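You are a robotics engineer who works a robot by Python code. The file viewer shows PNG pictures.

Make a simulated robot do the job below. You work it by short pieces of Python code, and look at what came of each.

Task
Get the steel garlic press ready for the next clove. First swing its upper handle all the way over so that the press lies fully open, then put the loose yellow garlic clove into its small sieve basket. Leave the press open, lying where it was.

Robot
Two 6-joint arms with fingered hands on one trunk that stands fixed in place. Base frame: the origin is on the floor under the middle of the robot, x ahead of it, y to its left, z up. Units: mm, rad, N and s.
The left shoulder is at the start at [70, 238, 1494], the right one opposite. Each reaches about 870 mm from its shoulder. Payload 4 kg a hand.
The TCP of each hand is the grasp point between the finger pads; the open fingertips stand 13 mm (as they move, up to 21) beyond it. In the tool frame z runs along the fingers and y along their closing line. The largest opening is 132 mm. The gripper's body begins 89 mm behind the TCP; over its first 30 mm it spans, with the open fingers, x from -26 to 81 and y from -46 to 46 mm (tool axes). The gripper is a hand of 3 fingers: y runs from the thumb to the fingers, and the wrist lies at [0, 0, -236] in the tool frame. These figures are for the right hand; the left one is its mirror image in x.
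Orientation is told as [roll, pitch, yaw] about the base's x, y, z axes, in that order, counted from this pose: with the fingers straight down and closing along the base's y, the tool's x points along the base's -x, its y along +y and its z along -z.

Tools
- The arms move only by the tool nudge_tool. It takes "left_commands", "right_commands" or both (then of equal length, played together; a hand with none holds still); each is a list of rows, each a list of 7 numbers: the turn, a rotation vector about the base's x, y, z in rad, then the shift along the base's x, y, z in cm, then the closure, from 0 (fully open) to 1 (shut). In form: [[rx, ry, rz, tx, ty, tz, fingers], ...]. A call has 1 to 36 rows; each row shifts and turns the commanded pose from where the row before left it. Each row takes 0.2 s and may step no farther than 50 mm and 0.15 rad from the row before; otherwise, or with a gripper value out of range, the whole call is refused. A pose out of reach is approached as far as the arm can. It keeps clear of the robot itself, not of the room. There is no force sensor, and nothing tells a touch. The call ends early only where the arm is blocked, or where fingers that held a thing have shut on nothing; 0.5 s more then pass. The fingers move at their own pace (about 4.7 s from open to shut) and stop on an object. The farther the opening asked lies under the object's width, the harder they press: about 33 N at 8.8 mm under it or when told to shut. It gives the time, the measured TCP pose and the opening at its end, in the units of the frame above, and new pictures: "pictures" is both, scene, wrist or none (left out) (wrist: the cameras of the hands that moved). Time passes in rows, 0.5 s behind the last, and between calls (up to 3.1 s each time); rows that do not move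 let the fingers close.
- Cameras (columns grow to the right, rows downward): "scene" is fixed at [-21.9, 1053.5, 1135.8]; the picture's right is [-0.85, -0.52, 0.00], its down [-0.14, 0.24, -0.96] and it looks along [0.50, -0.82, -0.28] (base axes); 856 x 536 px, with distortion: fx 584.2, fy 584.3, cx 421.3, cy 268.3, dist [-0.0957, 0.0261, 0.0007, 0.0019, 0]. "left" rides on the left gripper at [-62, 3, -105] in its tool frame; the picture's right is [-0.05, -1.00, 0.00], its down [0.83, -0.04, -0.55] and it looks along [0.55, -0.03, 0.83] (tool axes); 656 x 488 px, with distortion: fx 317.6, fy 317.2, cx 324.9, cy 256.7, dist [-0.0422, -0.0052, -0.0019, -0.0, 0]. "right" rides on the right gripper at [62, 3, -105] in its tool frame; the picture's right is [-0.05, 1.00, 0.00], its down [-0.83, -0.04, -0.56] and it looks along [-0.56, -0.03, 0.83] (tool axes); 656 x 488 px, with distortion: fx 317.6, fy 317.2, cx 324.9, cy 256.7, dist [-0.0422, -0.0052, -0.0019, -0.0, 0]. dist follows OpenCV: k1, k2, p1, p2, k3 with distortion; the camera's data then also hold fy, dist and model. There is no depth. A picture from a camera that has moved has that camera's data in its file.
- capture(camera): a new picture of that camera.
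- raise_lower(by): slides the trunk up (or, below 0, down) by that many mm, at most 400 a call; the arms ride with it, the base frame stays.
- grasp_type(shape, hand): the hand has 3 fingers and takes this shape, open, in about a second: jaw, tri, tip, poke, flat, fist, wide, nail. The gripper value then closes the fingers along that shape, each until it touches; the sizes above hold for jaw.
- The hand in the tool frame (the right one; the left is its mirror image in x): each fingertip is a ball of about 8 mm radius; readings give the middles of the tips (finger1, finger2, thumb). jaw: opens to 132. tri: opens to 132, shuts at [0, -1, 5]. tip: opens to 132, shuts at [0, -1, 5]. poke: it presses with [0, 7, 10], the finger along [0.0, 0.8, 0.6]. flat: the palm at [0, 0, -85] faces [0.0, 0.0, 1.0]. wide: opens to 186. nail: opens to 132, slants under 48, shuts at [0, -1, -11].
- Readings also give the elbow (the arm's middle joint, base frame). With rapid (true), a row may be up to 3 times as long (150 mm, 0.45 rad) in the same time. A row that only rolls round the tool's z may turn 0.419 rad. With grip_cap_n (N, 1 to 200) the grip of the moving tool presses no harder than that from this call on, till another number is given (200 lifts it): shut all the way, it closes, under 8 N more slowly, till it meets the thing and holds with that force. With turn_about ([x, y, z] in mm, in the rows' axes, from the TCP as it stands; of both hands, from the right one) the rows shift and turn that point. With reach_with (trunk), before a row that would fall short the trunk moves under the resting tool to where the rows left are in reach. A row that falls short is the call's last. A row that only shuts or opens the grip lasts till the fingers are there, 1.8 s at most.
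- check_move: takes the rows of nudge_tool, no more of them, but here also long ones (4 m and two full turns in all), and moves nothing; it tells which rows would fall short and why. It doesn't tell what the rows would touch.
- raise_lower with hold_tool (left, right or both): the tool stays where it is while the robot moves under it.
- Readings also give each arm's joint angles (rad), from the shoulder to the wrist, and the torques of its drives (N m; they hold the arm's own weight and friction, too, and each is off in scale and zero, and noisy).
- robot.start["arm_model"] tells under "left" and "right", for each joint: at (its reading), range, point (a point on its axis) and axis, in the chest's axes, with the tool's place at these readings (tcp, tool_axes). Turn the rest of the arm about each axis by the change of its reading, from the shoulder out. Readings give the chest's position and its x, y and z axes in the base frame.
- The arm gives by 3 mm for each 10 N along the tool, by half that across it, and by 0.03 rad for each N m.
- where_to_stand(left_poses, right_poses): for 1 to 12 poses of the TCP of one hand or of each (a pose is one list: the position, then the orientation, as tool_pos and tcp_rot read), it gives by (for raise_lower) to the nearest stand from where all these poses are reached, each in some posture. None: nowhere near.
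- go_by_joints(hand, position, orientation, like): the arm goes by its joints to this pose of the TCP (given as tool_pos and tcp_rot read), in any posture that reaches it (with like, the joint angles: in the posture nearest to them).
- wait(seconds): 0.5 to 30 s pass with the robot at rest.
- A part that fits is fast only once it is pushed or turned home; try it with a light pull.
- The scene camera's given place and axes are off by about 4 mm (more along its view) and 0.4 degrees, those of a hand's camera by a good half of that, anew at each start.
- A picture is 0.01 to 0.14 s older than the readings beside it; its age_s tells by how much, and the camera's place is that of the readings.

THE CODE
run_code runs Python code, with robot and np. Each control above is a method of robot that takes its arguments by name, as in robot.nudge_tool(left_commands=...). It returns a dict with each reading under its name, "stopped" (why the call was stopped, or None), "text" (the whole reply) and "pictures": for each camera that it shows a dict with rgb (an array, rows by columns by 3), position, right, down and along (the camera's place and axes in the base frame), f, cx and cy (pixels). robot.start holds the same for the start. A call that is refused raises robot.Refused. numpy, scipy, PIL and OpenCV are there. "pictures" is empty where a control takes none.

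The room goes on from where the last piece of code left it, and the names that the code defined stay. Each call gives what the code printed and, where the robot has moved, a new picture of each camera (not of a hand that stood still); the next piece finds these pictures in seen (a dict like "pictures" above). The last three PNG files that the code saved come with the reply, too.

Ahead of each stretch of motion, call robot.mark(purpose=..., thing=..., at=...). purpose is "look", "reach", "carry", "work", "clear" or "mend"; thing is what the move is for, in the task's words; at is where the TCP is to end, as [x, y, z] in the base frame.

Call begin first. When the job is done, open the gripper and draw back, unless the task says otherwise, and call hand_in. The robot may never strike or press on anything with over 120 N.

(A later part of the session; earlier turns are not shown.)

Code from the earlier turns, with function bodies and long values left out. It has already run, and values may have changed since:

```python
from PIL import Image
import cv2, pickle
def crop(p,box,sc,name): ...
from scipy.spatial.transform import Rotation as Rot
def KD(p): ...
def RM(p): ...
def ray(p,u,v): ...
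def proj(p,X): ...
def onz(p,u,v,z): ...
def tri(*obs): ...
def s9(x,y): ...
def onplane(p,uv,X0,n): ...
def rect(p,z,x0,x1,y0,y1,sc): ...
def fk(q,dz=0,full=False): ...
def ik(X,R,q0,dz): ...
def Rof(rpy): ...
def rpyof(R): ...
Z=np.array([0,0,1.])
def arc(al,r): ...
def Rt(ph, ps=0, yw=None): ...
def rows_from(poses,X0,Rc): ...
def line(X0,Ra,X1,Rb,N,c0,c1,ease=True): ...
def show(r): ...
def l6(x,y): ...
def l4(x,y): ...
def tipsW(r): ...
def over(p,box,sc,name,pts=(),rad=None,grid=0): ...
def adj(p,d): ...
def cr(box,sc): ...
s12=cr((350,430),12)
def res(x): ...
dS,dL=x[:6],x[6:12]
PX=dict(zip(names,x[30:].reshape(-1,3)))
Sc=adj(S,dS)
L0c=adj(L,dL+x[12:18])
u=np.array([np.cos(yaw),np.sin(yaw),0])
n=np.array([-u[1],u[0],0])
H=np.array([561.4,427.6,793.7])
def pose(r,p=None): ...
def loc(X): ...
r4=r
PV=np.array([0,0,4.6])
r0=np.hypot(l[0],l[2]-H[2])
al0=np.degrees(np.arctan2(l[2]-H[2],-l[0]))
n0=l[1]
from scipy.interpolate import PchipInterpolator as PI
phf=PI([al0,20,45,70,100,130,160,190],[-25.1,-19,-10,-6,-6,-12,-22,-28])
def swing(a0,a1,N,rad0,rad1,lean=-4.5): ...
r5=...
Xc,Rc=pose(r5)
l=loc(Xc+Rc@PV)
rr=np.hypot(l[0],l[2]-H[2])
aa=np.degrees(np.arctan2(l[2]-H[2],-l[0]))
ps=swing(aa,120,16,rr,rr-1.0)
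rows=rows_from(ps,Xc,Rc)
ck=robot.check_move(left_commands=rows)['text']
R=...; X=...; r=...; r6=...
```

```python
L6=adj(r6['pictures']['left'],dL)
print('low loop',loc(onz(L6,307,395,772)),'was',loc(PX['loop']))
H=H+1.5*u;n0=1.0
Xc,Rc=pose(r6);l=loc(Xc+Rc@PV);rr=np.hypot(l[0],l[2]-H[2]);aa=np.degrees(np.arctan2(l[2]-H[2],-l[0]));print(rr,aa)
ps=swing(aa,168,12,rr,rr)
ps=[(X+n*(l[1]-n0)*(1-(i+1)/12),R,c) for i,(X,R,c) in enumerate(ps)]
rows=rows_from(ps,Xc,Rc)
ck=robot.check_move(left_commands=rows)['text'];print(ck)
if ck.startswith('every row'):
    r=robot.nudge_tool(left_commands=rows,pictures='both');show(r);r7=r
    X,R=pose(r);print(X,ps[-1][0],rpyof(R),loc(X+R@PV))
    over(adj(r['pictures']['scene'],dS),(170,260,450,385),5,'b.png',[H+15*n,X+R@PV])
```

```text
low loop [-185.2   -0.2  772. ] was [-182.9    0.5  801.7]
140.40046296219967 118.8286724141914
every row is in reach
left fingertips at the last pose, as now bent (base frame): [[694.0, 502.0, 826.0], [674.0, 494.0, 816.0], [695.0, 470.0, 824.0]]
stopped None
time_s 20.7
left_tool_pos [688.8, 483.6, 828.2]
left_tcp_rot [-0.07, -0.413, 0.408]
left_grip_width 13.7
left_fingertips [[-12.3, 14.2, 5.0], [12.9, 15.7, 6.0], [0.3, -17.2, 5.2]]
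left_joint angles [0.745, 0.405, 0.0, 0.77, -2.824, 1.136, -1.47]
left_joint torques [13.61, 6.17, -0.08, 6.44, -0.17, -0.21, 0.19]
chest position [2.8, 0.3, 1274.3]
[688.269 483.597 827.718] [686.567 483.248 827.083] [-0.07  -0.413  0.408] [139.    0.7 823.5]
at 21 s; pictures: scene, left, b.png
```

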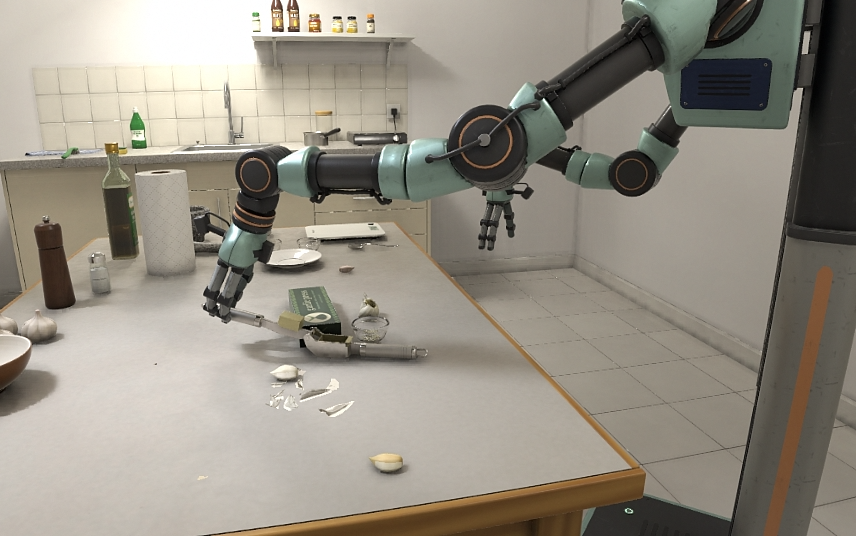

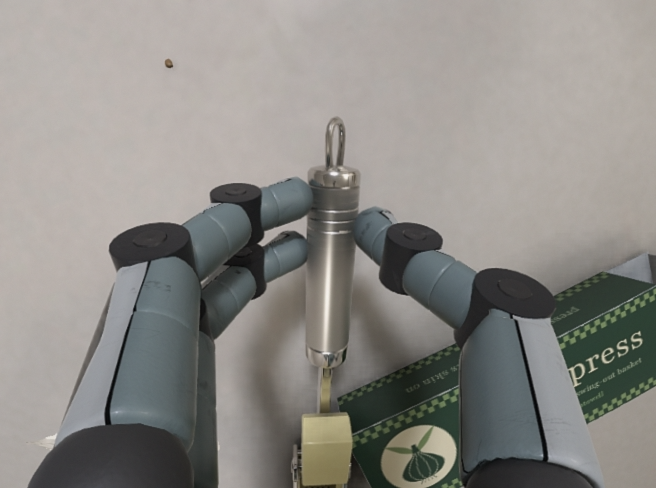

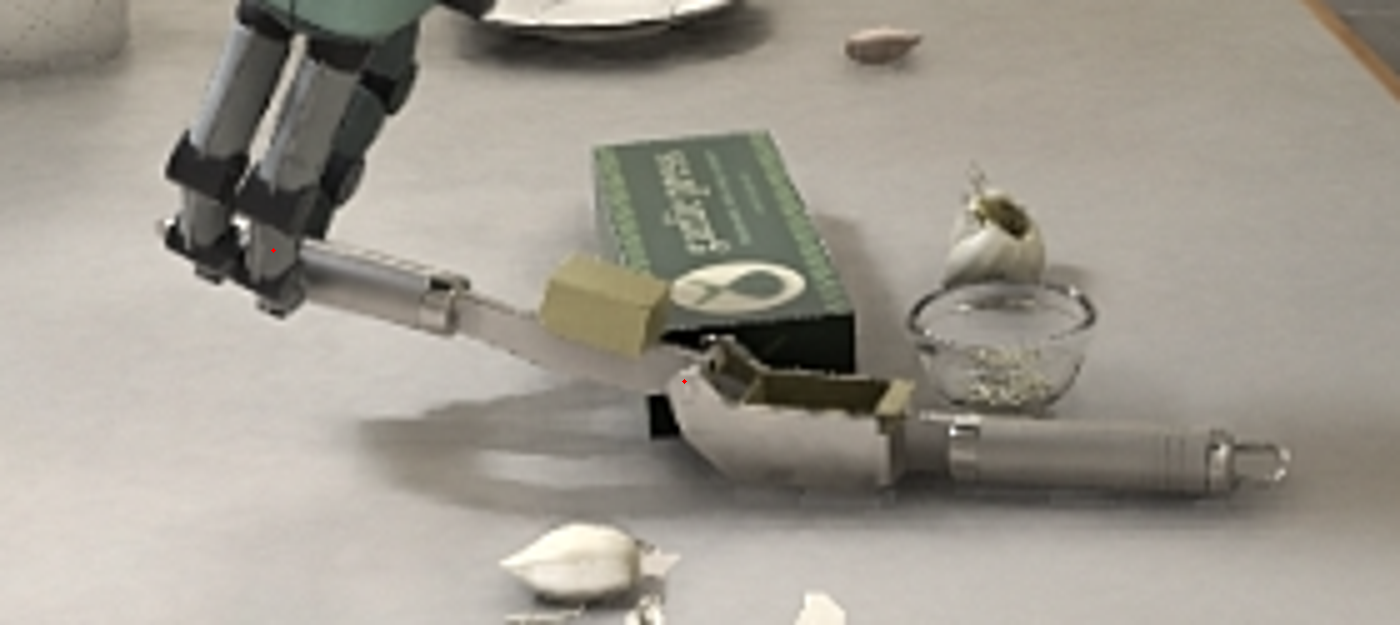

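```python
Xc,Rc=pose(r7);l=loc(Xc+Rc@PV);rr=np.hypot(l[0],l[2]-H[2]);aa=np.degrees(np.arctan2(l[2]-H[2],-l[0]));print(rr,aa)
ps=swing(aa,186.2,8,rr,rr)
rows=rows_from(ps,Xc,Rc)
ck=robot.check_move(left_commands=rows)['text'];print(ck)
if ck.startswith('every row'):
    r=robot.nudge_tool(left_commands=rows,pictures='both');show(r);r8=r
    X,R=pose(r);print(X,ps[-1][0],rpyof(R),loc(X+R@PV),tipsW(r))
    over(adj(r['pictures']['scene'],dS),(170,270,450,395),5,'b.png',[H+15*n,X+R@PV])
```

```text
142.158503087223 167.89961299478426
every row is in reach
left fingertips at the last pose, as now bent (base frame): [[695.0, 504.0, 781.0], [676.0, 497.0, 769.0], [697.0, 470.0, 778.0]]
stopped None
time_s 22.6
left_tool_pos [688.6, 484.9, 784.0]
left_tcp_rot [-0.084, -0.489, 0.411]
left_grip_width 13.6
left_fingertips [[-12.6, 12.8, 4.0], [12.9, 15.7, 6.0], [0.7, -14.8, 3.7]]
left_joint angles [0.714, 0.386, 0.0, 0.66, -2.806, 0.923, -1.503]
left_joint torques [11.31, 4.4, -0.2, 4.66, -0.21, 0.05, 0.24]
chest position [3.0, 0.7, 1274.4]
[688.629 485.148 784.08 ] [689.999 484.733 782.416] [-0.084 -0.488  0.412] [140.3   1.9 780. ] [[696.014 501.679 785.452]
 [675.253 495.6   771.499]
 [695.103 471.308 781.513]]
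at 23 s; pictures: scene, left, b.png
```

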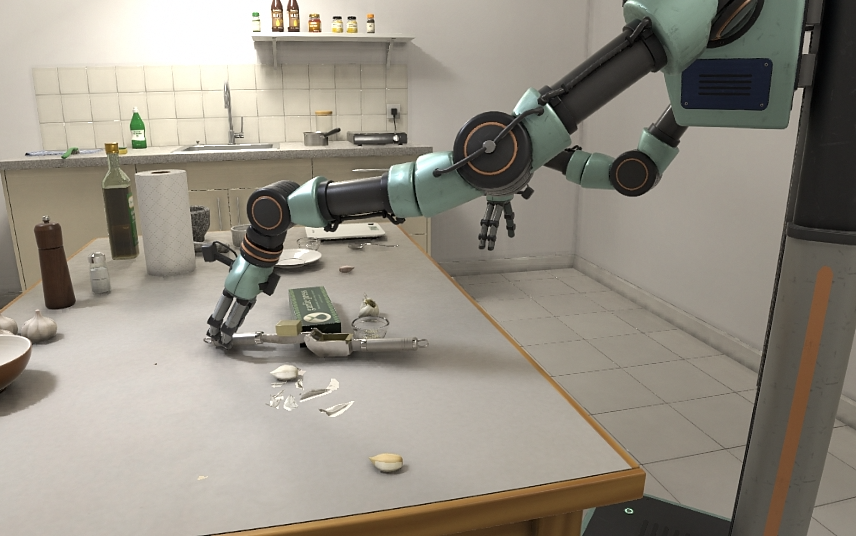

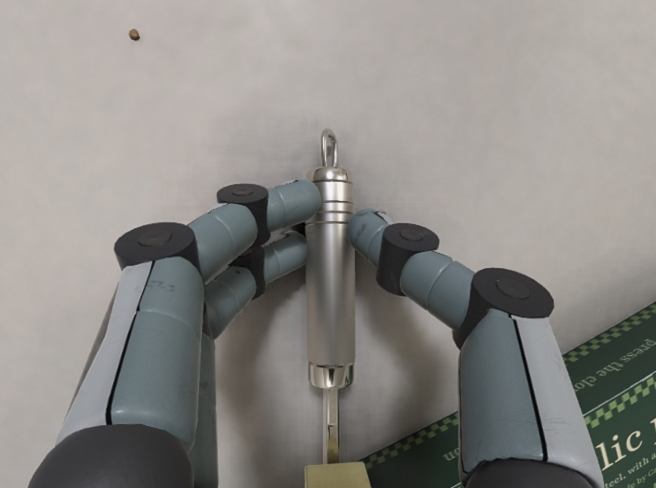

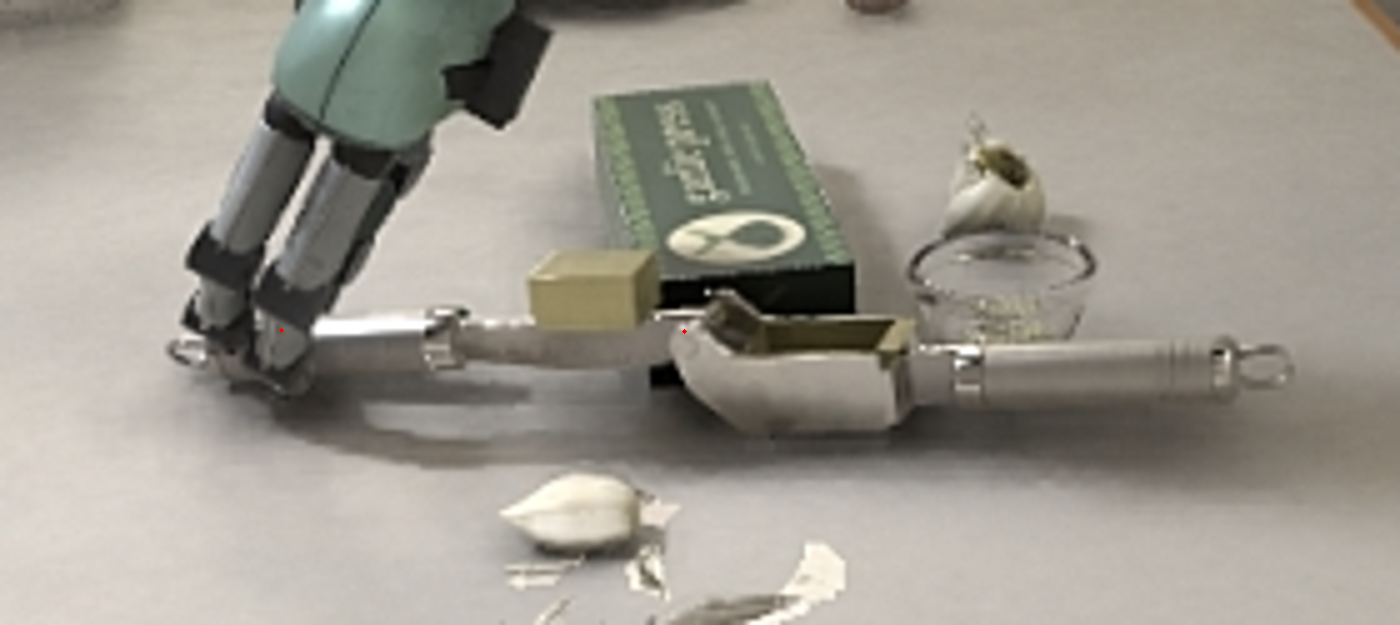

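```python
Xc,Rc=pose(r8)
Xa=Xc+12*Z-1*u;Ra=Rt(-28,-4.5)
robot.mark(purpose='mend',thing='garlic press, set flat again',at=Xa.tolist())
r=robot.nudge_tool(left_commands=rows_from(line(Xc,Rc,Xa,Ra,4,1,1),Xc,Rc),pictures='scene');show(r)
over(adj(r['pictures']['scene'],dS),(170,270,450,395),5,'b.png',[H+15*n])
```

```text
stopped None
time_s 23.9
left_tool_pos [688.3, 484.5, 793.2]
left_tcp_rot [-0.084, -0.485, 0.412]
left_grip_width 14.5
left_fingertips [[-12.6, 12.8, 4.0], [13.2, 16.0, 4.5], [0.7, -14.8, 3.7]]
left_joint angles [0.686, 0.394, 0.0, 0.738, -2.805, 0.976, -1.482]
left_joint torques [13.59, 5.7, 0.17, 5.83, -0.14, -0.34, 0.2]
chest position [3.3, 0.0, 1274.3]
at 24 s; pictures: scene, left, b.png
```

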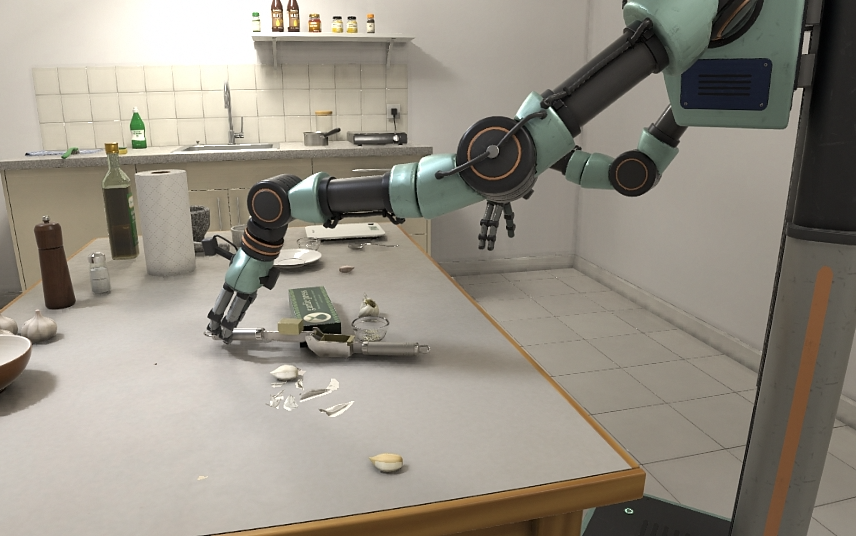

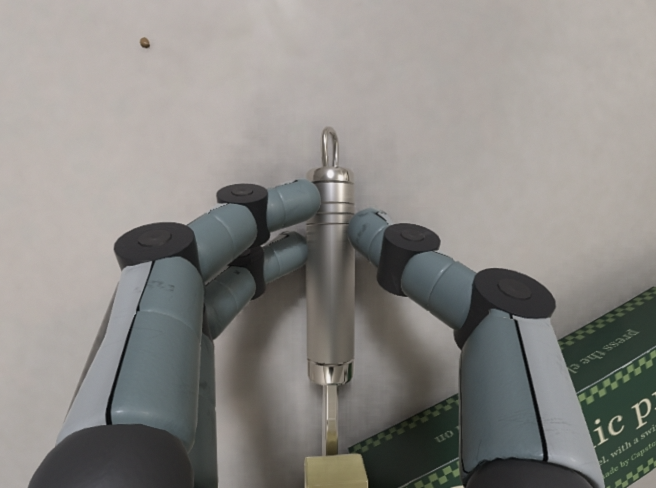

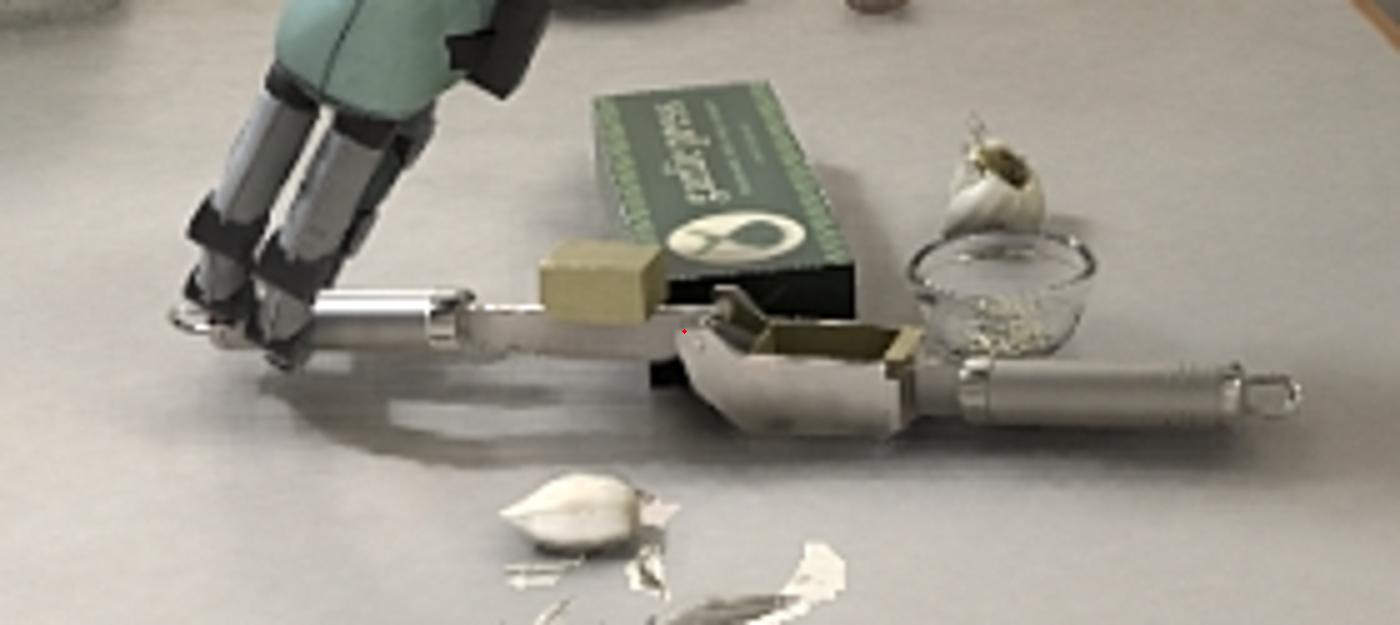

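```python
r9=r;Xc,Rc=pose(r9,seen['left'])
print('clove tip',onz(L0c,*l4(136,588),769),'butt',onz(L0c,*l4(197,695),768),'convex',onz(L0c,*l4(128,668),768),'flat',onz(L0c,*l4(174,640),768))
from scipy.interpolate import CubicSpline
def bez(P,Ra,Rb,N,c0,c1,cend=1.0):
    from math import comb
    P=np.array(P,float);k=len(P)-1;tt=np.linspace(0,1,400)
    Cv=sum(comb(k,j)*((1-tt)**(k-j)*tt**j)[:,None]*P[j] for j in range(k+1));sl=np.r_[0,np.cumsum(np.linalg.norm(np.diff(Cv,axis=0),axis=1))];sl/=sl[-1]
    rv=Rot.from_matrix(Rb@Ra.T).as_rotvec();out=[]
    for i in range(1,N+1):
        e=0.5-0.5*np.cos(np.pi*i/N)
        out.append((np.array([np.interp(e,sl,Cv[:,j]) for j in range(3)]),Rot.from_rotvec(rv*e).as_matrix()@Ra,c0+(c1-c0)*min(1,i/N/cend)))
    return out
Xb=np.array([555,515,870.]);Rb=Rt(-18,-3)
ps=[(Xc,Rc,0.72),(Xc,Rc,0.72)]+bez([Xc,Xc+55*Z,Xc+80*Z-20*u,Xb],Rc,Rb,11,0.72,0.72)
rows=rows_from(ps,Xc,Rc)
ck=robot.check_move(left_commands=rows)['text'];print(ck)
if ck.startswith('every row'):
    robot.mark(purpose='clear',thing='upper handle of the garlic press',at=Xb.tolist())
    r=robot.nudge_tool(left_commands=rows,pictures='both');show(r);r10=r
    X,R=pose(r);print(X,rpyof(R))
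    over(adj(r['pictures']['scene'],dS),(170,270,450,395),5,'b.png',[H+15*n])
```

```text
clove tip [309.474 618.934 769.   ] butt [275.686 602.962 768.   ] convex [283.669 624.437 768.   ] flat [293.39  608.827 768.   ]
every row is in reach
left fingertips at the last pose, as now bent (base frame): [[562.0, 532.0, 869.0], [540.0, 526.0, 861.0], [562.0, 502.0, 867.0]]
stopped None
time_s 27.7
left_tool_pos [553.9, 517.0, 869.7]
left_tcp_rot [-0.046, -0.316, 0.399]
left_grip_width 36.1
left_fingertips [[-12.7, 26.4, 5.5], [11.6, 26.1, 6.0], [0.3, -27.2, 3.6]]
left_joint angles [0.302, 0.726, 0.0, 1.445, -2.491, 1.463, -1.265]
left_joint torques [9.06, 10.45, -0.04, 4.91, -0.27, -0.11, 0.2]
chest position [3.6, 1.1, 1275.6]
[553.478 516.282 869.148] [-0.045 -0.315  0.399]
at 28 s; pictures: scene, left, b.png
```

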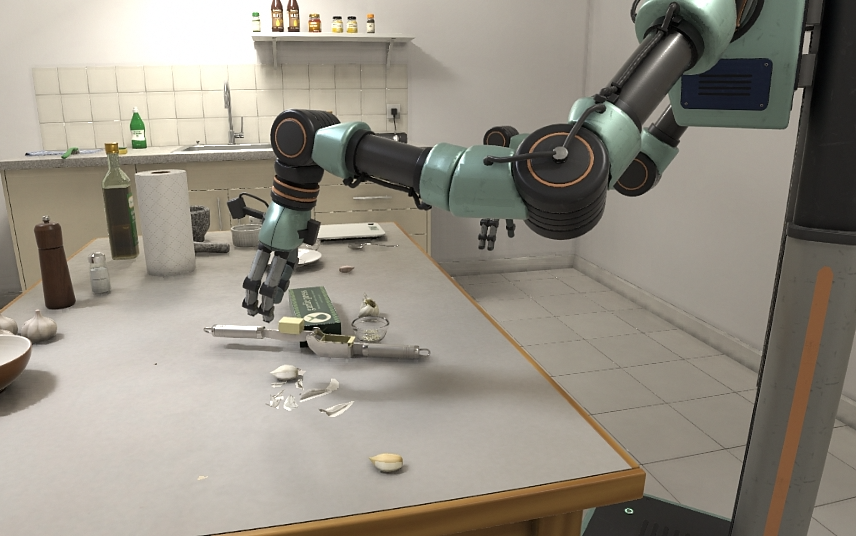

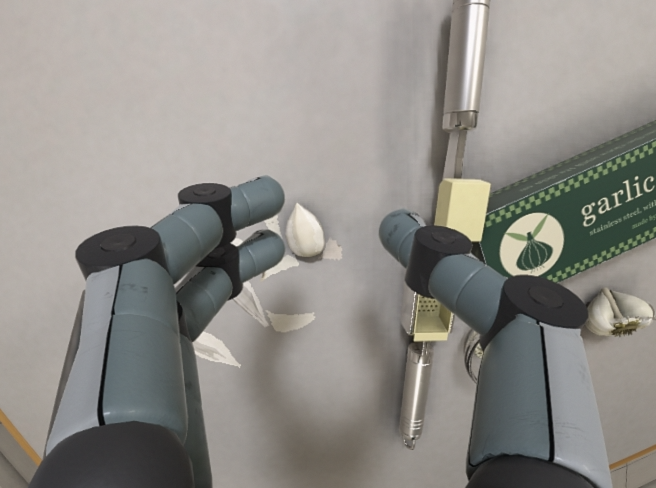

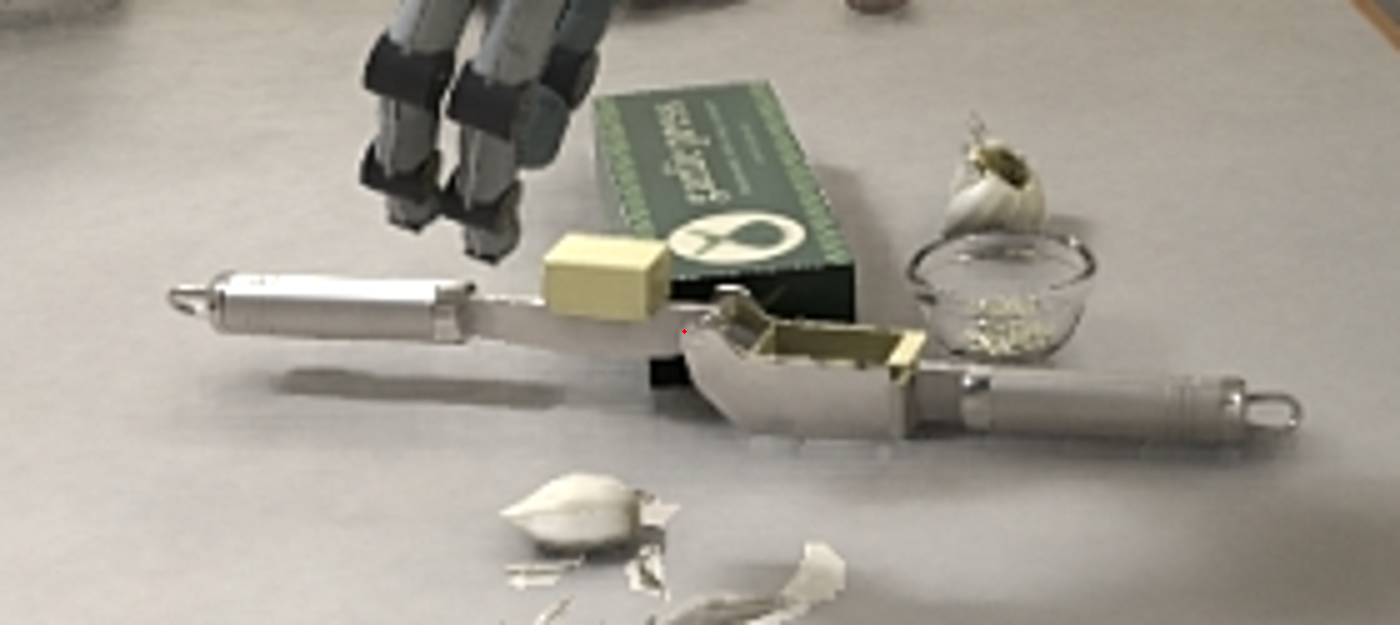

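```python
L10=adj(r10['pictures']['left'],dL);S10=adj(r10['pictures']['scene'],dS)
over(L10,(385,270,475,360),10,'a.png')
over(S10,(295,320,370,365),16,'b.png')
over(L6,(20,360,100,420),10,'c.png')
q=r10['left_joint angles']
for X,ph in [((420,570,850),-9),((290,615,815),0),((290,615,773),0)]:
    q,e=ik(np.array(X,float),Rt(ph,0,np.radians(25)),q,-219);print(X,q.round(2),round(e,1),fk(q,-219,True)[2][3].round(0))
```

```text
(420, 570, 850) [-0.18  1.17  0.    1.59 -2.05  1.26 -1.1 ] 0.0 [  77.  532. 1148.]
(290, 615, 815) [-0.76  1.57  0.    1.46 -1.45  0.88 -1.29] 19.7 [  91.  558. 1255.]
(290, 615, 773) [-0.7   1.41  0.    1.47 -1.64  0.85 -1.27] 0.0 [  60.  554. 1218.]
at 28 s; pictures: a.png, b.png, c.png
```

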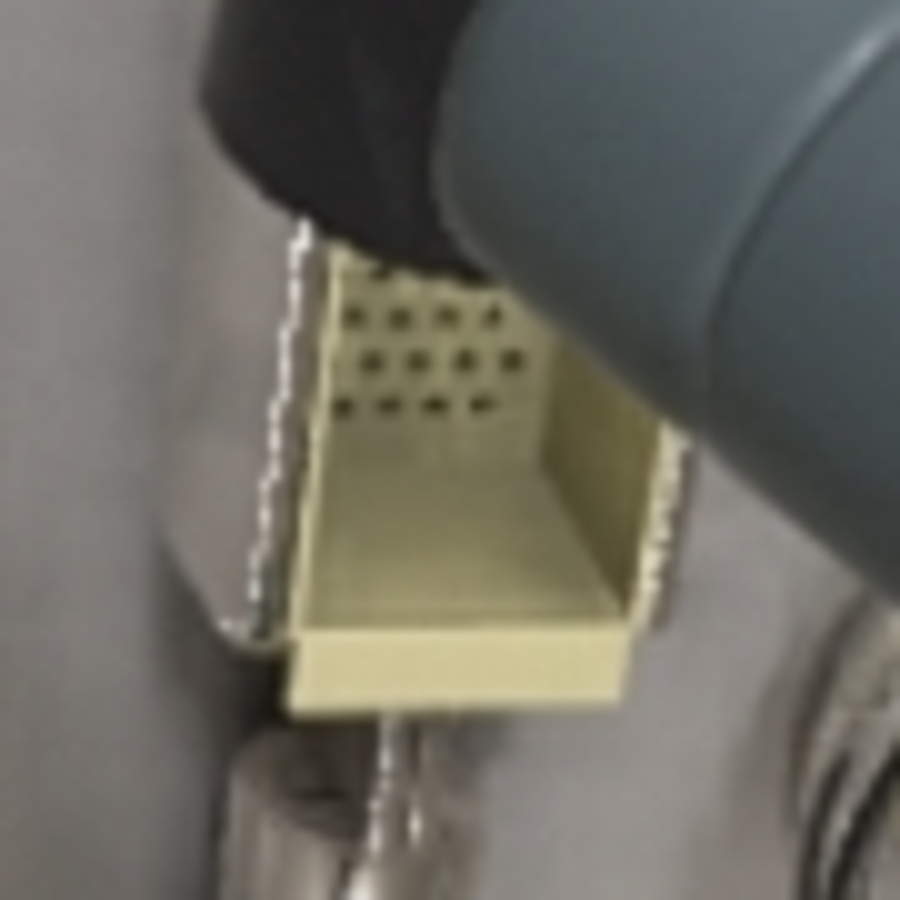

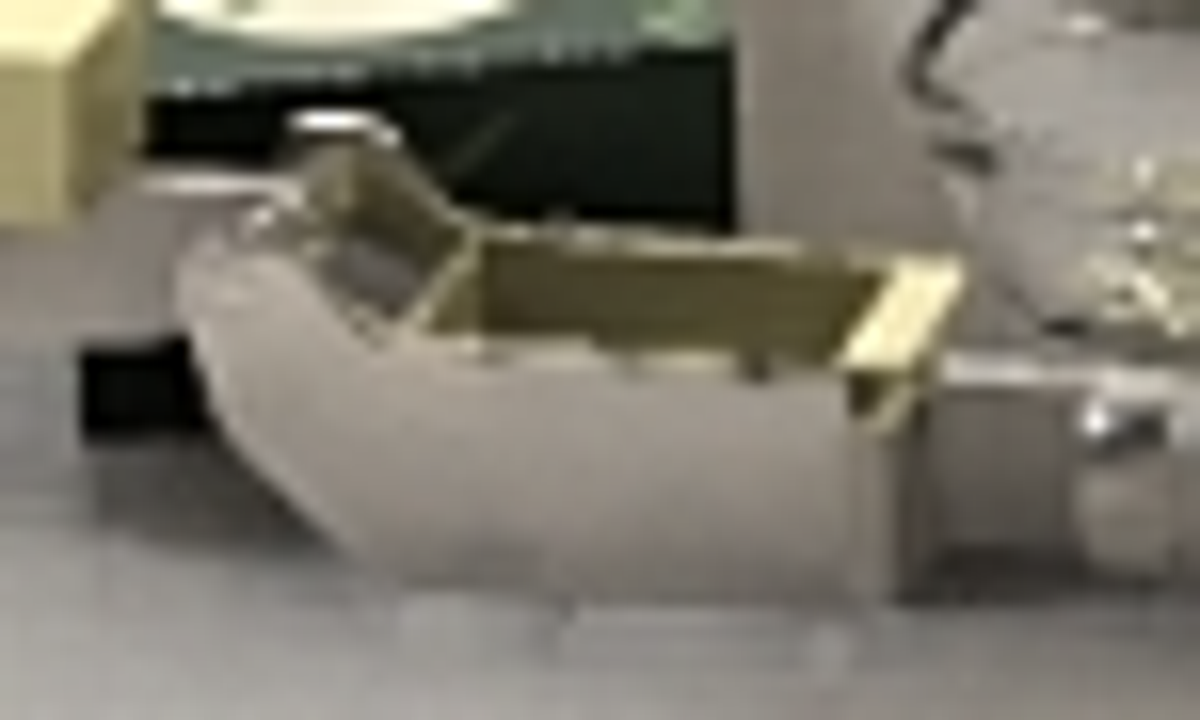

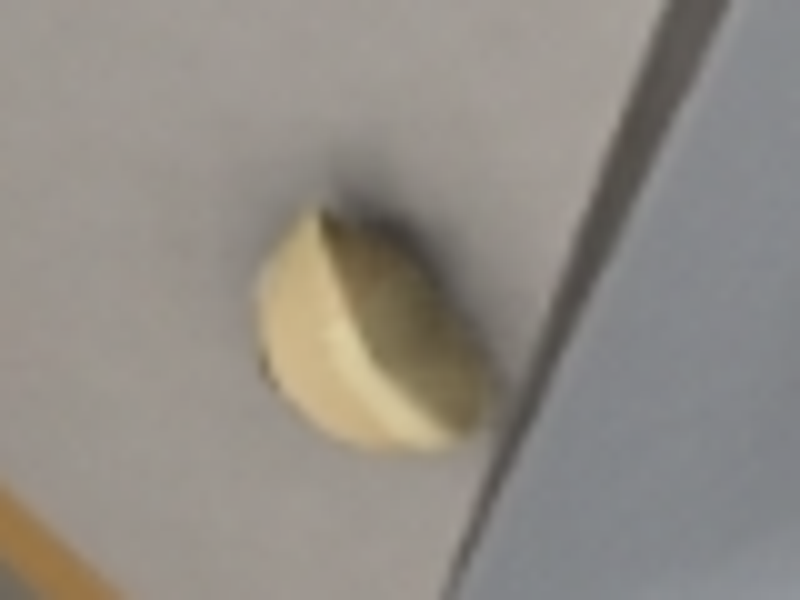

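```python
la=cr((385,270),10);s16=cr((295,320),16)
BL=tri((L10,*la(305,630)),(S10,*s16(842,362)));BR=tri((L10,*la(628,622)),(S10,*s16(897,262)));print(BL,BR,loc(BL[0]),loc(BR[0]))
for nm,xy,off in [('front L',(415,335),12),('front R',(482,232),-12),('rear L',(842,362),12),('rear R',(897,262),-12),('side mid L',(620,355),13),('side mid R',(680,240),-13),('ear L',(240,245),15)]:
    print(nm,loc(onplane(S10,s16(*xy),H+n*off,n)))
print('floor',loc(onplane(L10,la(543,462),BR[0],n)))
print('up ferr',loc(onz(L10,460,122,793)),'low end',loc(onz(L10,410,440,771)))
for dz in (-219,-180):
  for X,ph in [((330,610,820),0),((310,615,805),0),((300,618,800),0),((290,615,795),0),((290,615,795),5),((300,618,805),5),((290,615,773),0)]:
    q,e=ik(np.array(X,float),Rt(ph,0,np.radians(25)),[-0.5,1.3,0,1.5,-1.8,1,-1.2],dz);print(dz,X,ph,q.round(2),round(e,1))
```

```text
(array([498.9, 415.1, 786.3]), [0.1, 0.1]) (array([509. , 393.4, 786.8]), [0.3, 0.3]) [-63.8  13.3 786.3] [-63.2 -10.6 786.8]
front L [-21.3  12.  785.9]
front R [-20.6 -12.  786.6]
rear L [-63.4  12.  785.7]
rear R [-62.5 -12.  786. ]
side mid L [-41.9  13.  785.5]
side mid R [-40.4 -13.  786.6]
ear L [ -5.4  15.  795.4]
floor [-58.8 -10.6 770.1]
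up ferr [ 78.1   3.  793. ] low end [-181.1   -0.8  771. ]
-219 (330, 610, 820) 0 [-0.7   1.57  0.    1.5  -1.51  0.88 -1.23] 1.3
-219 (310, 615, 805) 0 [-0.77  1.57  0.    1.48 -1.48  0.82 -1.26] 4.2
-219 (300, 618, 800) 0 [-0.79  1.57  0.    1.47 -1.46  0.8  -1.29] 6.4
-219 (290, 615, 795) 0 [-0.82  1.57  0.    1.47 -1.46  0.78 -1.28] 9.3
-219 (290, 615, 795) 5 [-0.65  1.44  0.    1.45 -1.57  0.99 -1.31] 0.0
-219 (300, 618, 805) 5 [-0.59  1.43  0.    1.43 -1.59  1.05 -1.32] 0.0
-219 (290, 615, 773) 0 [-0.7   1.41  0.    1.47 -1.64  0.85 -1.27] 0.0
-180 (330, 610, 820) 0 [-0.37  1.2   0.    1.41 -1.88  1.15 -1.3 ] 0.0
-180 (310, 615, 805) 0 [-0.45  1.21  0.    1.4  -1.84  1.07 -1.32] 0.0
-180 (300, 618, 800) 0 [-0.5   1.23  0.    1.4  -1.82  1.02 -1.32] 0.0
-180 (290, 615, 795) 0 [-0.56  1.25  0.    1.42 -1.79  0.97 -1.31] 0.0
-180 (290, 615, 795) 5 [-0.39  1.15  0.    1.34 -1.87  1.18 -1.38] 0.0
-180 (300, 618, 805) 5 [-0.35  1.16  0.    1.33 -1.87  1.21 -1.39] 0.0
-180 (290, 615, 773) 0 [-0.45  1.13  0.    1.35 -1.91  1.04 -1.36] 0.0
at 28 s; pictures: none, as the robot has not moved
```

```python
Xc,Rc=pose(r10)
Xb=np.array([297,618,806.]);Rb=Rt(8,-3,np.radians(25))
ps=bez([Xc,[400,575,860],[310,620,845],Xb],Rc,Rb,15,0.72,0.72)
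q=r10['left_joint angles']
for X,R,c in ps:
    q,e=ik(X,R,q,-219);print(X.round(0),q.round(2),round(e,1))
rows=rows_from(ps,Xc,Rc)
ck=robot.check_move(left_commands=rows)['text'];print(ck)
```

```text
[551. 517. 869.] [ 0.3   0.73  0.    1.43 -2.49  1.45 -1.28] 0.0
[542. 521. 868.] [ 0.28  0.75  0.    1.44 -2.46  1.46 -1.27] 0.0
[528. 526. 868.] [ 0.24  0.79  0.    1.46 -2.41  1.46 -1.26] 0.0
[509. 534. 866.] [ 0.19  0.85  0.    1.48 -2.34  1.46 -1.24] 0.0
[486. 543. 864.] [ 0.13  0.92  0.    1.5  -2.25  1.45 -1.23] 0.0
[460. 553. 862.] [ 0.05  1.01  0.    1.51 -2.14  1.42 -1.21] 0.0
[433. 565. 859.] [-0.05  1.11  0.    1.52 -2.03  1.37 -1.21] 0.0
[405. 576. 855.] [-0.17  1.21  0.    1.52 -1.9   1.3  -1.21] 0.0
[378. 588. 850.] [-0.31  1.32  0.    1.5  -1.75  1.22 -1.23] 0.0
[353. 598. 844.] [-0.46  1.44  0.    1.48 -1.59  1.11 -1.27] 0.0
[331. 607. 836.] [-0.65  1.57  0.    1.45 -1.4   0.98 -1.34] 0.5
[314. 614. 827.] [-0.69  1.57  0.    1.42 -1.36  0.98 -1.38] 0.3
[303. 617. 817.] [-0.56  1.44  0.    1.39 -1.5   1.1  -1.39] 0.0
[298. 618. 809.] [-0.49  1.36  0.    1.36 -1.58  1.17 -1.4 ] 0.0
[297. 618. 806.] [-0.47  1.34  0.    1.36 -1.61  1.19 -1.41] 0.0
left hand would fall short: row 11 (row 11: the arm can't take that pose from this posture; short by 22.0 mm and 0.035 rad; another posture of the arm reaches the last pose; with reach_with the robot looks for a place from which the rows are in reach)
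left fingertips at the last pose, as now bent (base frame): [[297.0, 645.0, 799.0], [276.0, 635.0, 801.0], [310.0, 592.0, 804.0]]
at 28 s; pictures: scene
```

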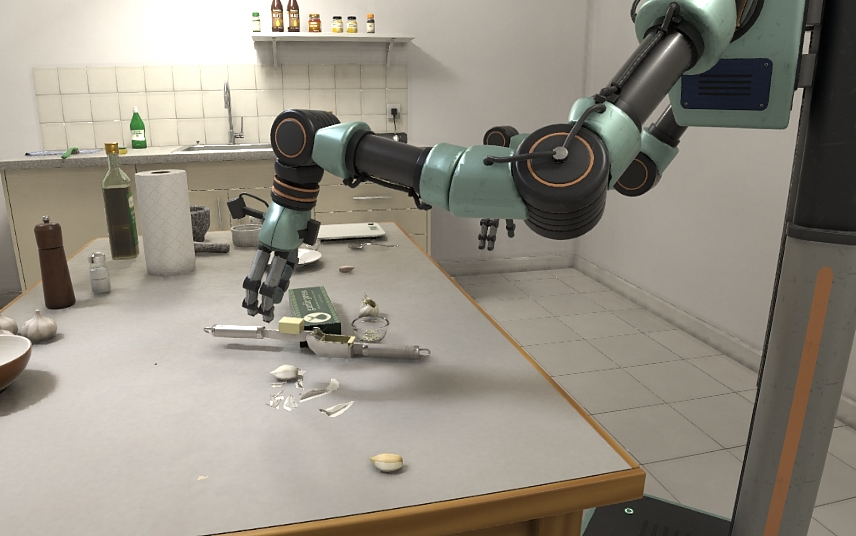

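```python
Xb=np.array([300,619,802.]);Rb=Rt(8,-3,np.radians(25))
ps=bez([Xc,[400,578,822],[325,618,818],Xb],Rc,Rb,15,0.72,0.72)
Xg=np.array([290,615,774.]);Rg=Rt(3,0,np.radians(25))
ps2=line(Xb,Rb,Xg,Rg,5,.72,.72)
ps3=bez([Xg,Xg+[5,0,25],[400,540,825],[524,413,822]],Rg,Rt(3,0),14,.72,.72)
q=r10['left_joint angles']
for X,R,c in ps+ps2+ps3:
    q,e=ik(X,R,q,-219);print(X.round(0),q.round(2),round(e,1))
print(robot.check_move(left_commands=rows_from(ps+ps2+ps3,Xc,Rc))['text'])
```

```text
[551. 517. 868.] [ 0.3   0.72  0.    1.43 -2.49  1.45 -1.28] 0.0
[543. 521. 866.] [ 0.28  0.74  0.    1.43 -2.46  1.45 -1.27] 0.0
[529. 526. 862.] [ 0.25  0.78  0.    1.44 -2.42  1.45 -1.27] 0.0
[512. 533. 857.] [ 0.21  0.82  0.    1.45 -2.36  1.45 -1.26] 0.0
[490. 542. 851.] [ 0.15  0.88  0.    1.46 -2.29  1.44 -1.25] 0.0
[466. 552. 844.] [ 0.08  0.94  0.    1.46 -2.21  1.42 -1.25] 0.0
[440. 563. 838.] [ 0.01  1.01  0.    1.45 -2.12  1.4  -1.26] 0.0
[414. 575. 832.] [-0.07  1.07  0.    1.44 -2.03  1.37 -1.27] 0.0
[388. 586. 826.] [-0.15  1.14  0.    1.43 -1.94  1.33 -1.29] 0.0
[364. 597. 821.] [-0.23  1.19  0.    1.41 -1.85  1.3  -1.32] 0.0
[342. 606. 816.] [-0.29  1.24  0.    1.38 -1.77  1.27 -1.35] 0.0
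[324. 613. 811.] [-0.35  1.27  0.    1.36 -1.72  1.25 -1.38] 0.0
[311. 617. 807.] [-0.39  1.28  0.    1.35 -1.68  1.24 -1.4 ] 0.0
[303. 619. 804.] [-0.4   1.29  0.    1.34 -1.67  1.24 -1.41] 0.0
[300. 619. 802.] [-0.41  1.29  0.    1.33 -1.67  1.24 -1.42] 0.0
[299. 619. 799.] [-0.43  1.29  0.    1.34 -1.67  1.21 -1.41] 0.0
[297. 618. 792.] [-0.47  1.3   0.    1.37 -1.67  1.16 -1.39] 0.0
[293. 616. 784.] [-0.52  1.31  0.    1.4  -1.69  1.09 -1.35] 0.0
[291. 615. 777.] [-0.55  1.31  0.    1.42 -1.71  1.05 -1.33] 0.0
[290. 615. 774.] [-0.56  1.31  0.    1.42 -1.72  1.03 -1.31] 0.0
[291. 614. 778.] [-0.57  1.33  0.    1.43 -1.7   1.02 -1.31] 0.0
[299. 610. 785.] [-0.57  1.35  0.    1.45 -1.7   1.03 -1.28] 0.0
[313. 600. 793.] [-0.49  1.31  0.    1.47 -1.76  1.11 -1.25] 0.0
[332. 585. 801.] [-0.37  1.23  0.    1.49 -1.86  1.23 -1.23] 0.0
[356. 567. 807.] [-0.23  1.13  0.    1.51 -1.98  1.36 -1.21] 0.0
[381. 546. 812.] [-0.09  1.01  0.    1.51 -2.11  1.49 -1.2 ] 0.0
[408. 523. 816.] [ 0.03  0.89  0.    1.5  -2.23  1.61 -1.21] 0.0
[435. 499. 819.] [ 0.14  0.78  0.    1.47 -2.36  1.69 -1.22] 0.0
[459. 476. 821.] [ 0.24  0.67  0.    1.44 -2.47  1.75 -1.24] 0.0
[481. 455. 822.] [ 0.31  0.58  0.    1.4  -2.56  1.79 -1.25] 0.0
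[499. 438. 822.] [ 0.37  0.51  0.    1.35 -2.64  1.8  -1.26] 0.0
[513. 424. 822.] [ 0.42  0.46  0.    1.32 -2.7   1.81 -1.27] 0.0
[521. 416. 822.] [ 0.44  0.44  0.    1.29 -2.73  1.81 -1.28] 0.0
[524. 413. 822.] [ 0.45  0.43  0.    1.28 -2.74  1.81 -1.28] 0.0
every row is in reach
left fingertips at the last pose, as now bent (base frame): [[526.0, 441.0, 817.0], [504.0, 431.0, 817.0], [536.0, 388.0, 819.0]]
at 28 s; pictures: scene
```

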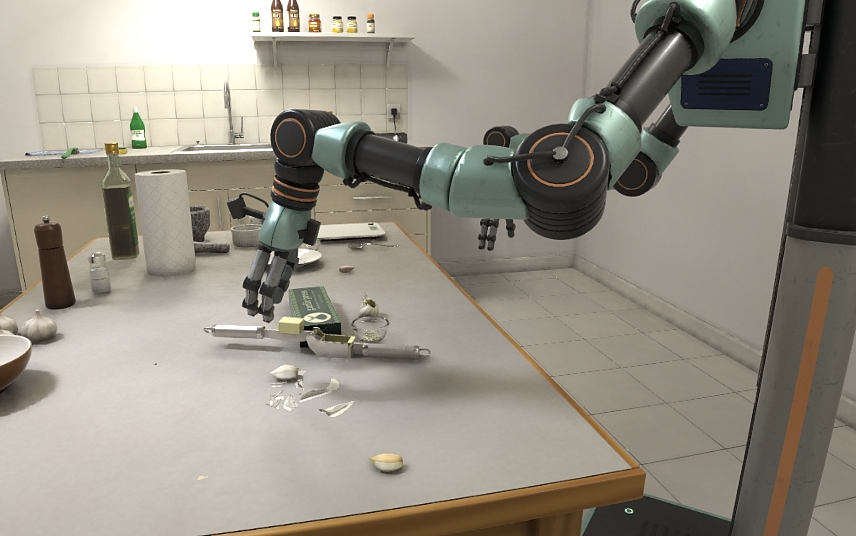

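```python
robot.mark(purpose='reach',thing='loose yellow garlic clove',at=Xg.tolist())
r=robot.nudge_tool(left_commands=rows_from(ps,Xc,Rc),pictures='both');show(r);r11=r
X,R=pose(r);print(X,rpyof(R))
L11=adj(r['pictures']['left'],dL);S11=adj(r['pictures']['scene'],dS)
over(L11,(230,140,430,300),6,'a.png',tipsW(r),8)
over(S11,(335,390,435,490),10,'b.png',tipsW(r),8)
```

```text
stopped None
time_s 31.1
left_tool_pos [302.4, 618.7, 802.2]
left_tcp_rot [-0.052, 0.134, 0.442]
left_grip_width 36.1
left_fingertips [[-12.7, 26.4, 5.5], [11.6, 26.1, 6.0], [0.3, -27.2, 3.6]]
left_joint angles [-0.456, 1.326, 0.0, 1.358, -1.625, 1.196, -1.398]
left_joint torques [3.48, 14.08, 0.23, -0.17, -0.15, 0.24, 0.17]
chest position [2.2, 1.9, 1273.6]
[302.131 618.135 802.495] [-0.051  0.135  0.442]
at 31 s; pictures: scene, left, a.png, b.png
```

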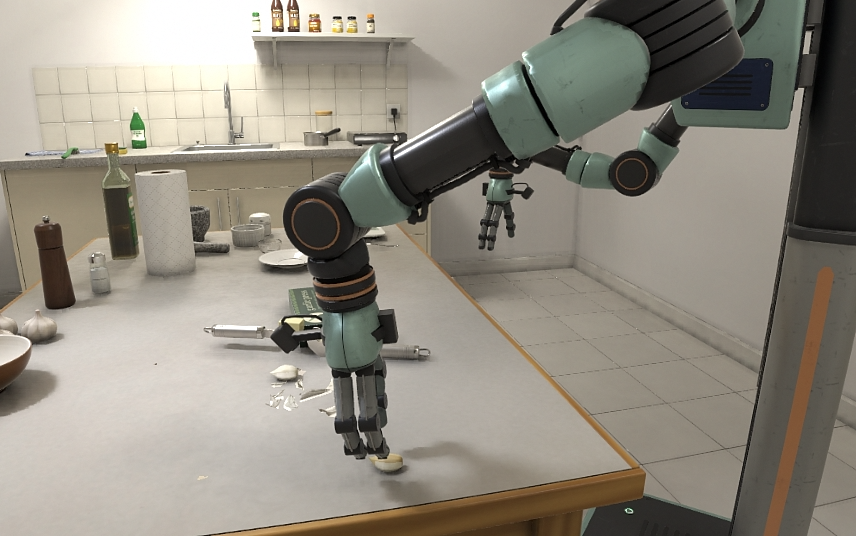

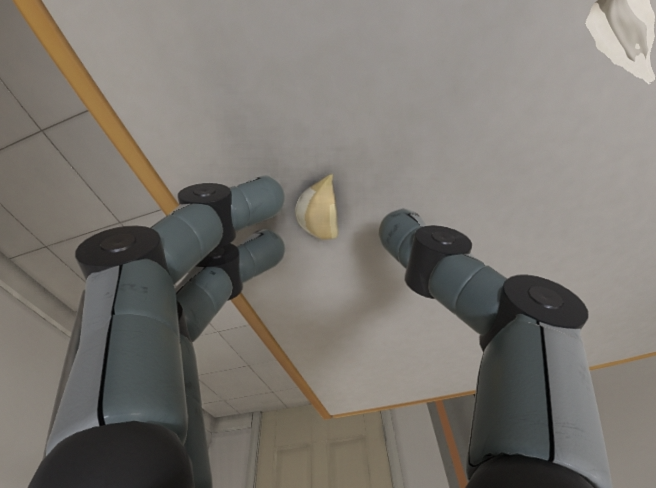

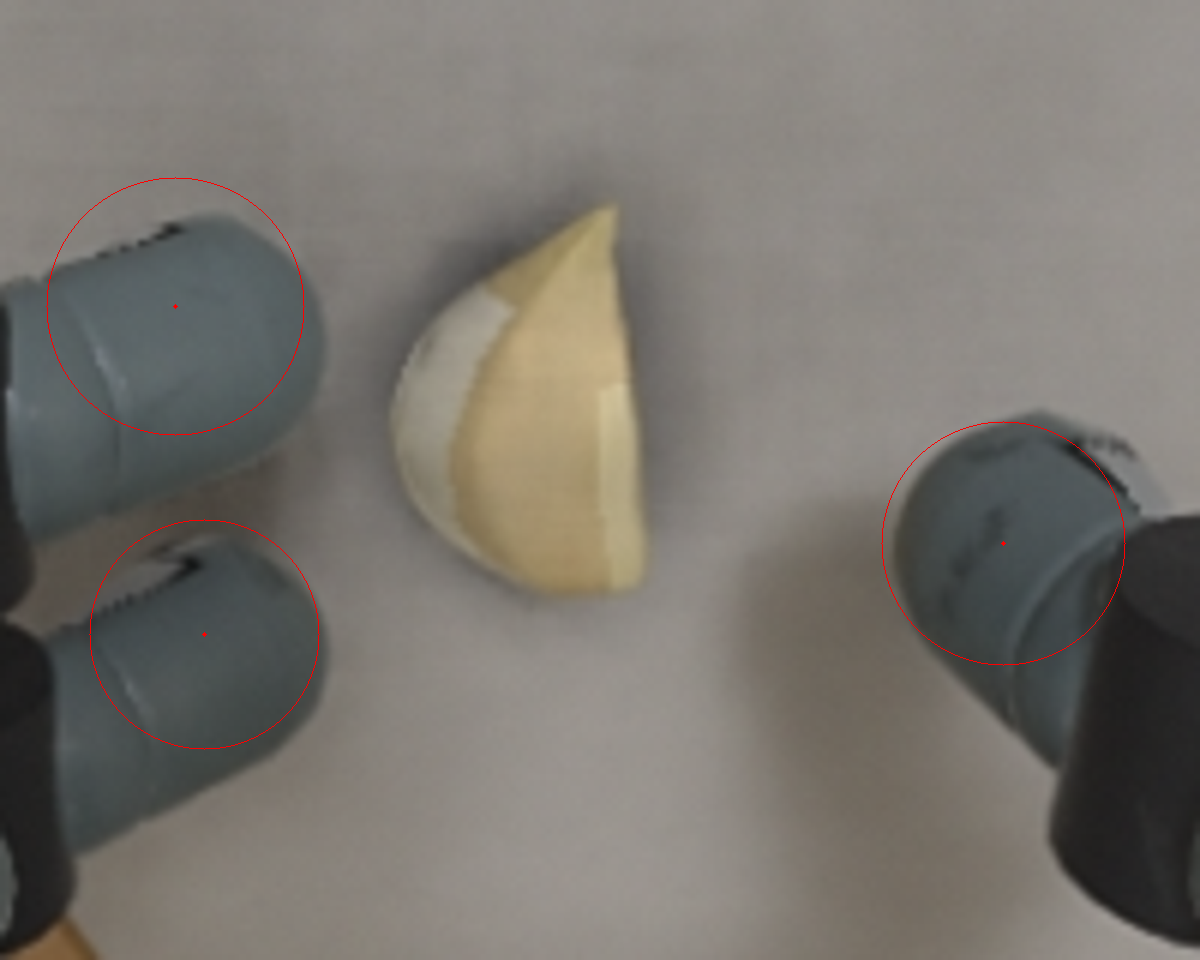

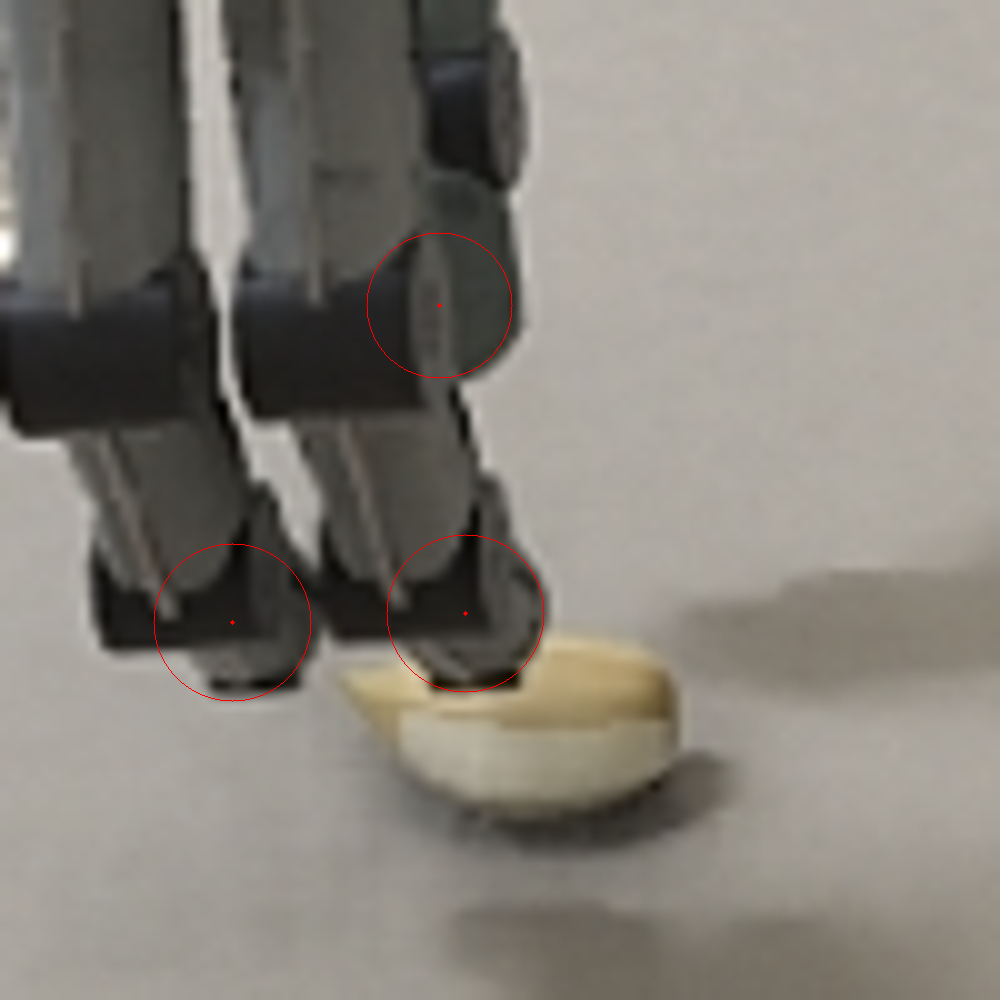

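```python
lc=cr((230,140),6);l10=cr((20,360),10)
tip=tri((L11,*lc(614,203)),(Sc,*s12(225,328)),(L0c,*l4(136,588)),(L6,*l10(317,207)));print(tip)
print('skin corner',tri((L11,*lc(514,313)),(Sc,*s12(300,373))))
sil=[(L11,[lc(*p) for p in [(614,203),(560,238),(482,285),(430,330),(400,375),(391,425),(400,480),(430,530),(480,570),(540,597),(600,597),(635,592),(648,560),(640,450),(628,350),(615,270)]]),
(Sc,[s12(*p) for p in [(225,328),(290,318),(350,288),(420,278),(500,282),(580,295),(620,320),(637,360),(637,420),(610,458),(540,490),(450,505),(380,490),(320,455),(270,395)]]),
(L0c,[l4(*p) for p in [(136,588),(125,612),(119,645),(126,675),(148,694),(185,699),(200,694),(202,680),(182,645),(160,615)]]),
(L6,[l10(*p) for p in [(317,207),(285,240),(258,285),(257,340),(280,400),(330,440),(385,453),(445,450),(485,430),(497,390),(475,340),(435,275),(385,228)]])]
yc=np.radians(25);uc=np.array([np.cos(yc),np.sin(yc),0]);nc=np.array([-uc[1],uc[0],0]);C0=np.array([290,615,0.])
gu,gn,gz=np.meshgrid(np.arange(-25,25,.5),np.arange(-16,16,.5),np.arange(752,785,.5),indexing='ij')
G=C0+gu[...,None]*uc+gn[...,None]*nc+gz[...,None]*Z;G=G.reshape(-1,3);ins=np.ones(len(G),bool)
for p,poly in sil:
    poly=np.array(poly);poly=poly+(proj(p,tip[0])[0]-poly[0]);o=poly.min(0)-2
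    m=np.zeros((1000,1000),np.uint8);cv2.fillPoly(m,[((poly-o)*10).round().astype(np.int32)],1)
    uv=np.clip(((proj(p,G)-o)*10).round().astype(int),0,999);ins&=m[uv[:,1],uv[:,0]]>0
V=ins.reshape(gu.shape)
print('tip',(tip[0]-C0)@uc,(tip[0]-C0)@nc)
print(gu[V].min(),gu[V].max(),gn[V].min(),gn[V].max(),gz[V].min(),gz[V].max(),gu[V].mean(),gn[V].mean(),gz[V].mean())
ims=[]
for uu in (-12,-8,-4,0,4,8,12,16):
    i=int((uu+25)*2);im=np.repeat((V[i].T[::-1,::-1]*200).astype(np.uint8)[...,None],3,2);im[int((784.5-760)*2),:,0]=255;im[:,32,1]=120;im[:,0]=255;ims.append(im)
top=np.repeat((V.any(2).T[::-1]*200).astype(np.uint8)[...,None],3,2)
out=np.vstack([np.hstack(ims[:4]),np.hstack(ims[4:]),np.pad(top,((0,0),(0,156),(0,0)))])
Image.fromarray(out).resize((out.shape[1]*5,out.shape[0]*5),0).save('a.png')
```

```text
(array([309.7, 619.2, 769. ]), [0.3, 0.3, 0.4, 0.3])
skin corner (array([299.1, 622. , 769.8]), [0.5, 0.5])
tip 19.62926010393295 -4.519087050737802
-18.0 19.5 -9.5 12.0 756.0 778.5 -2.163962281766408 0.18205583045467277 767.168238259733
at 31 s; pictures: a.png
```

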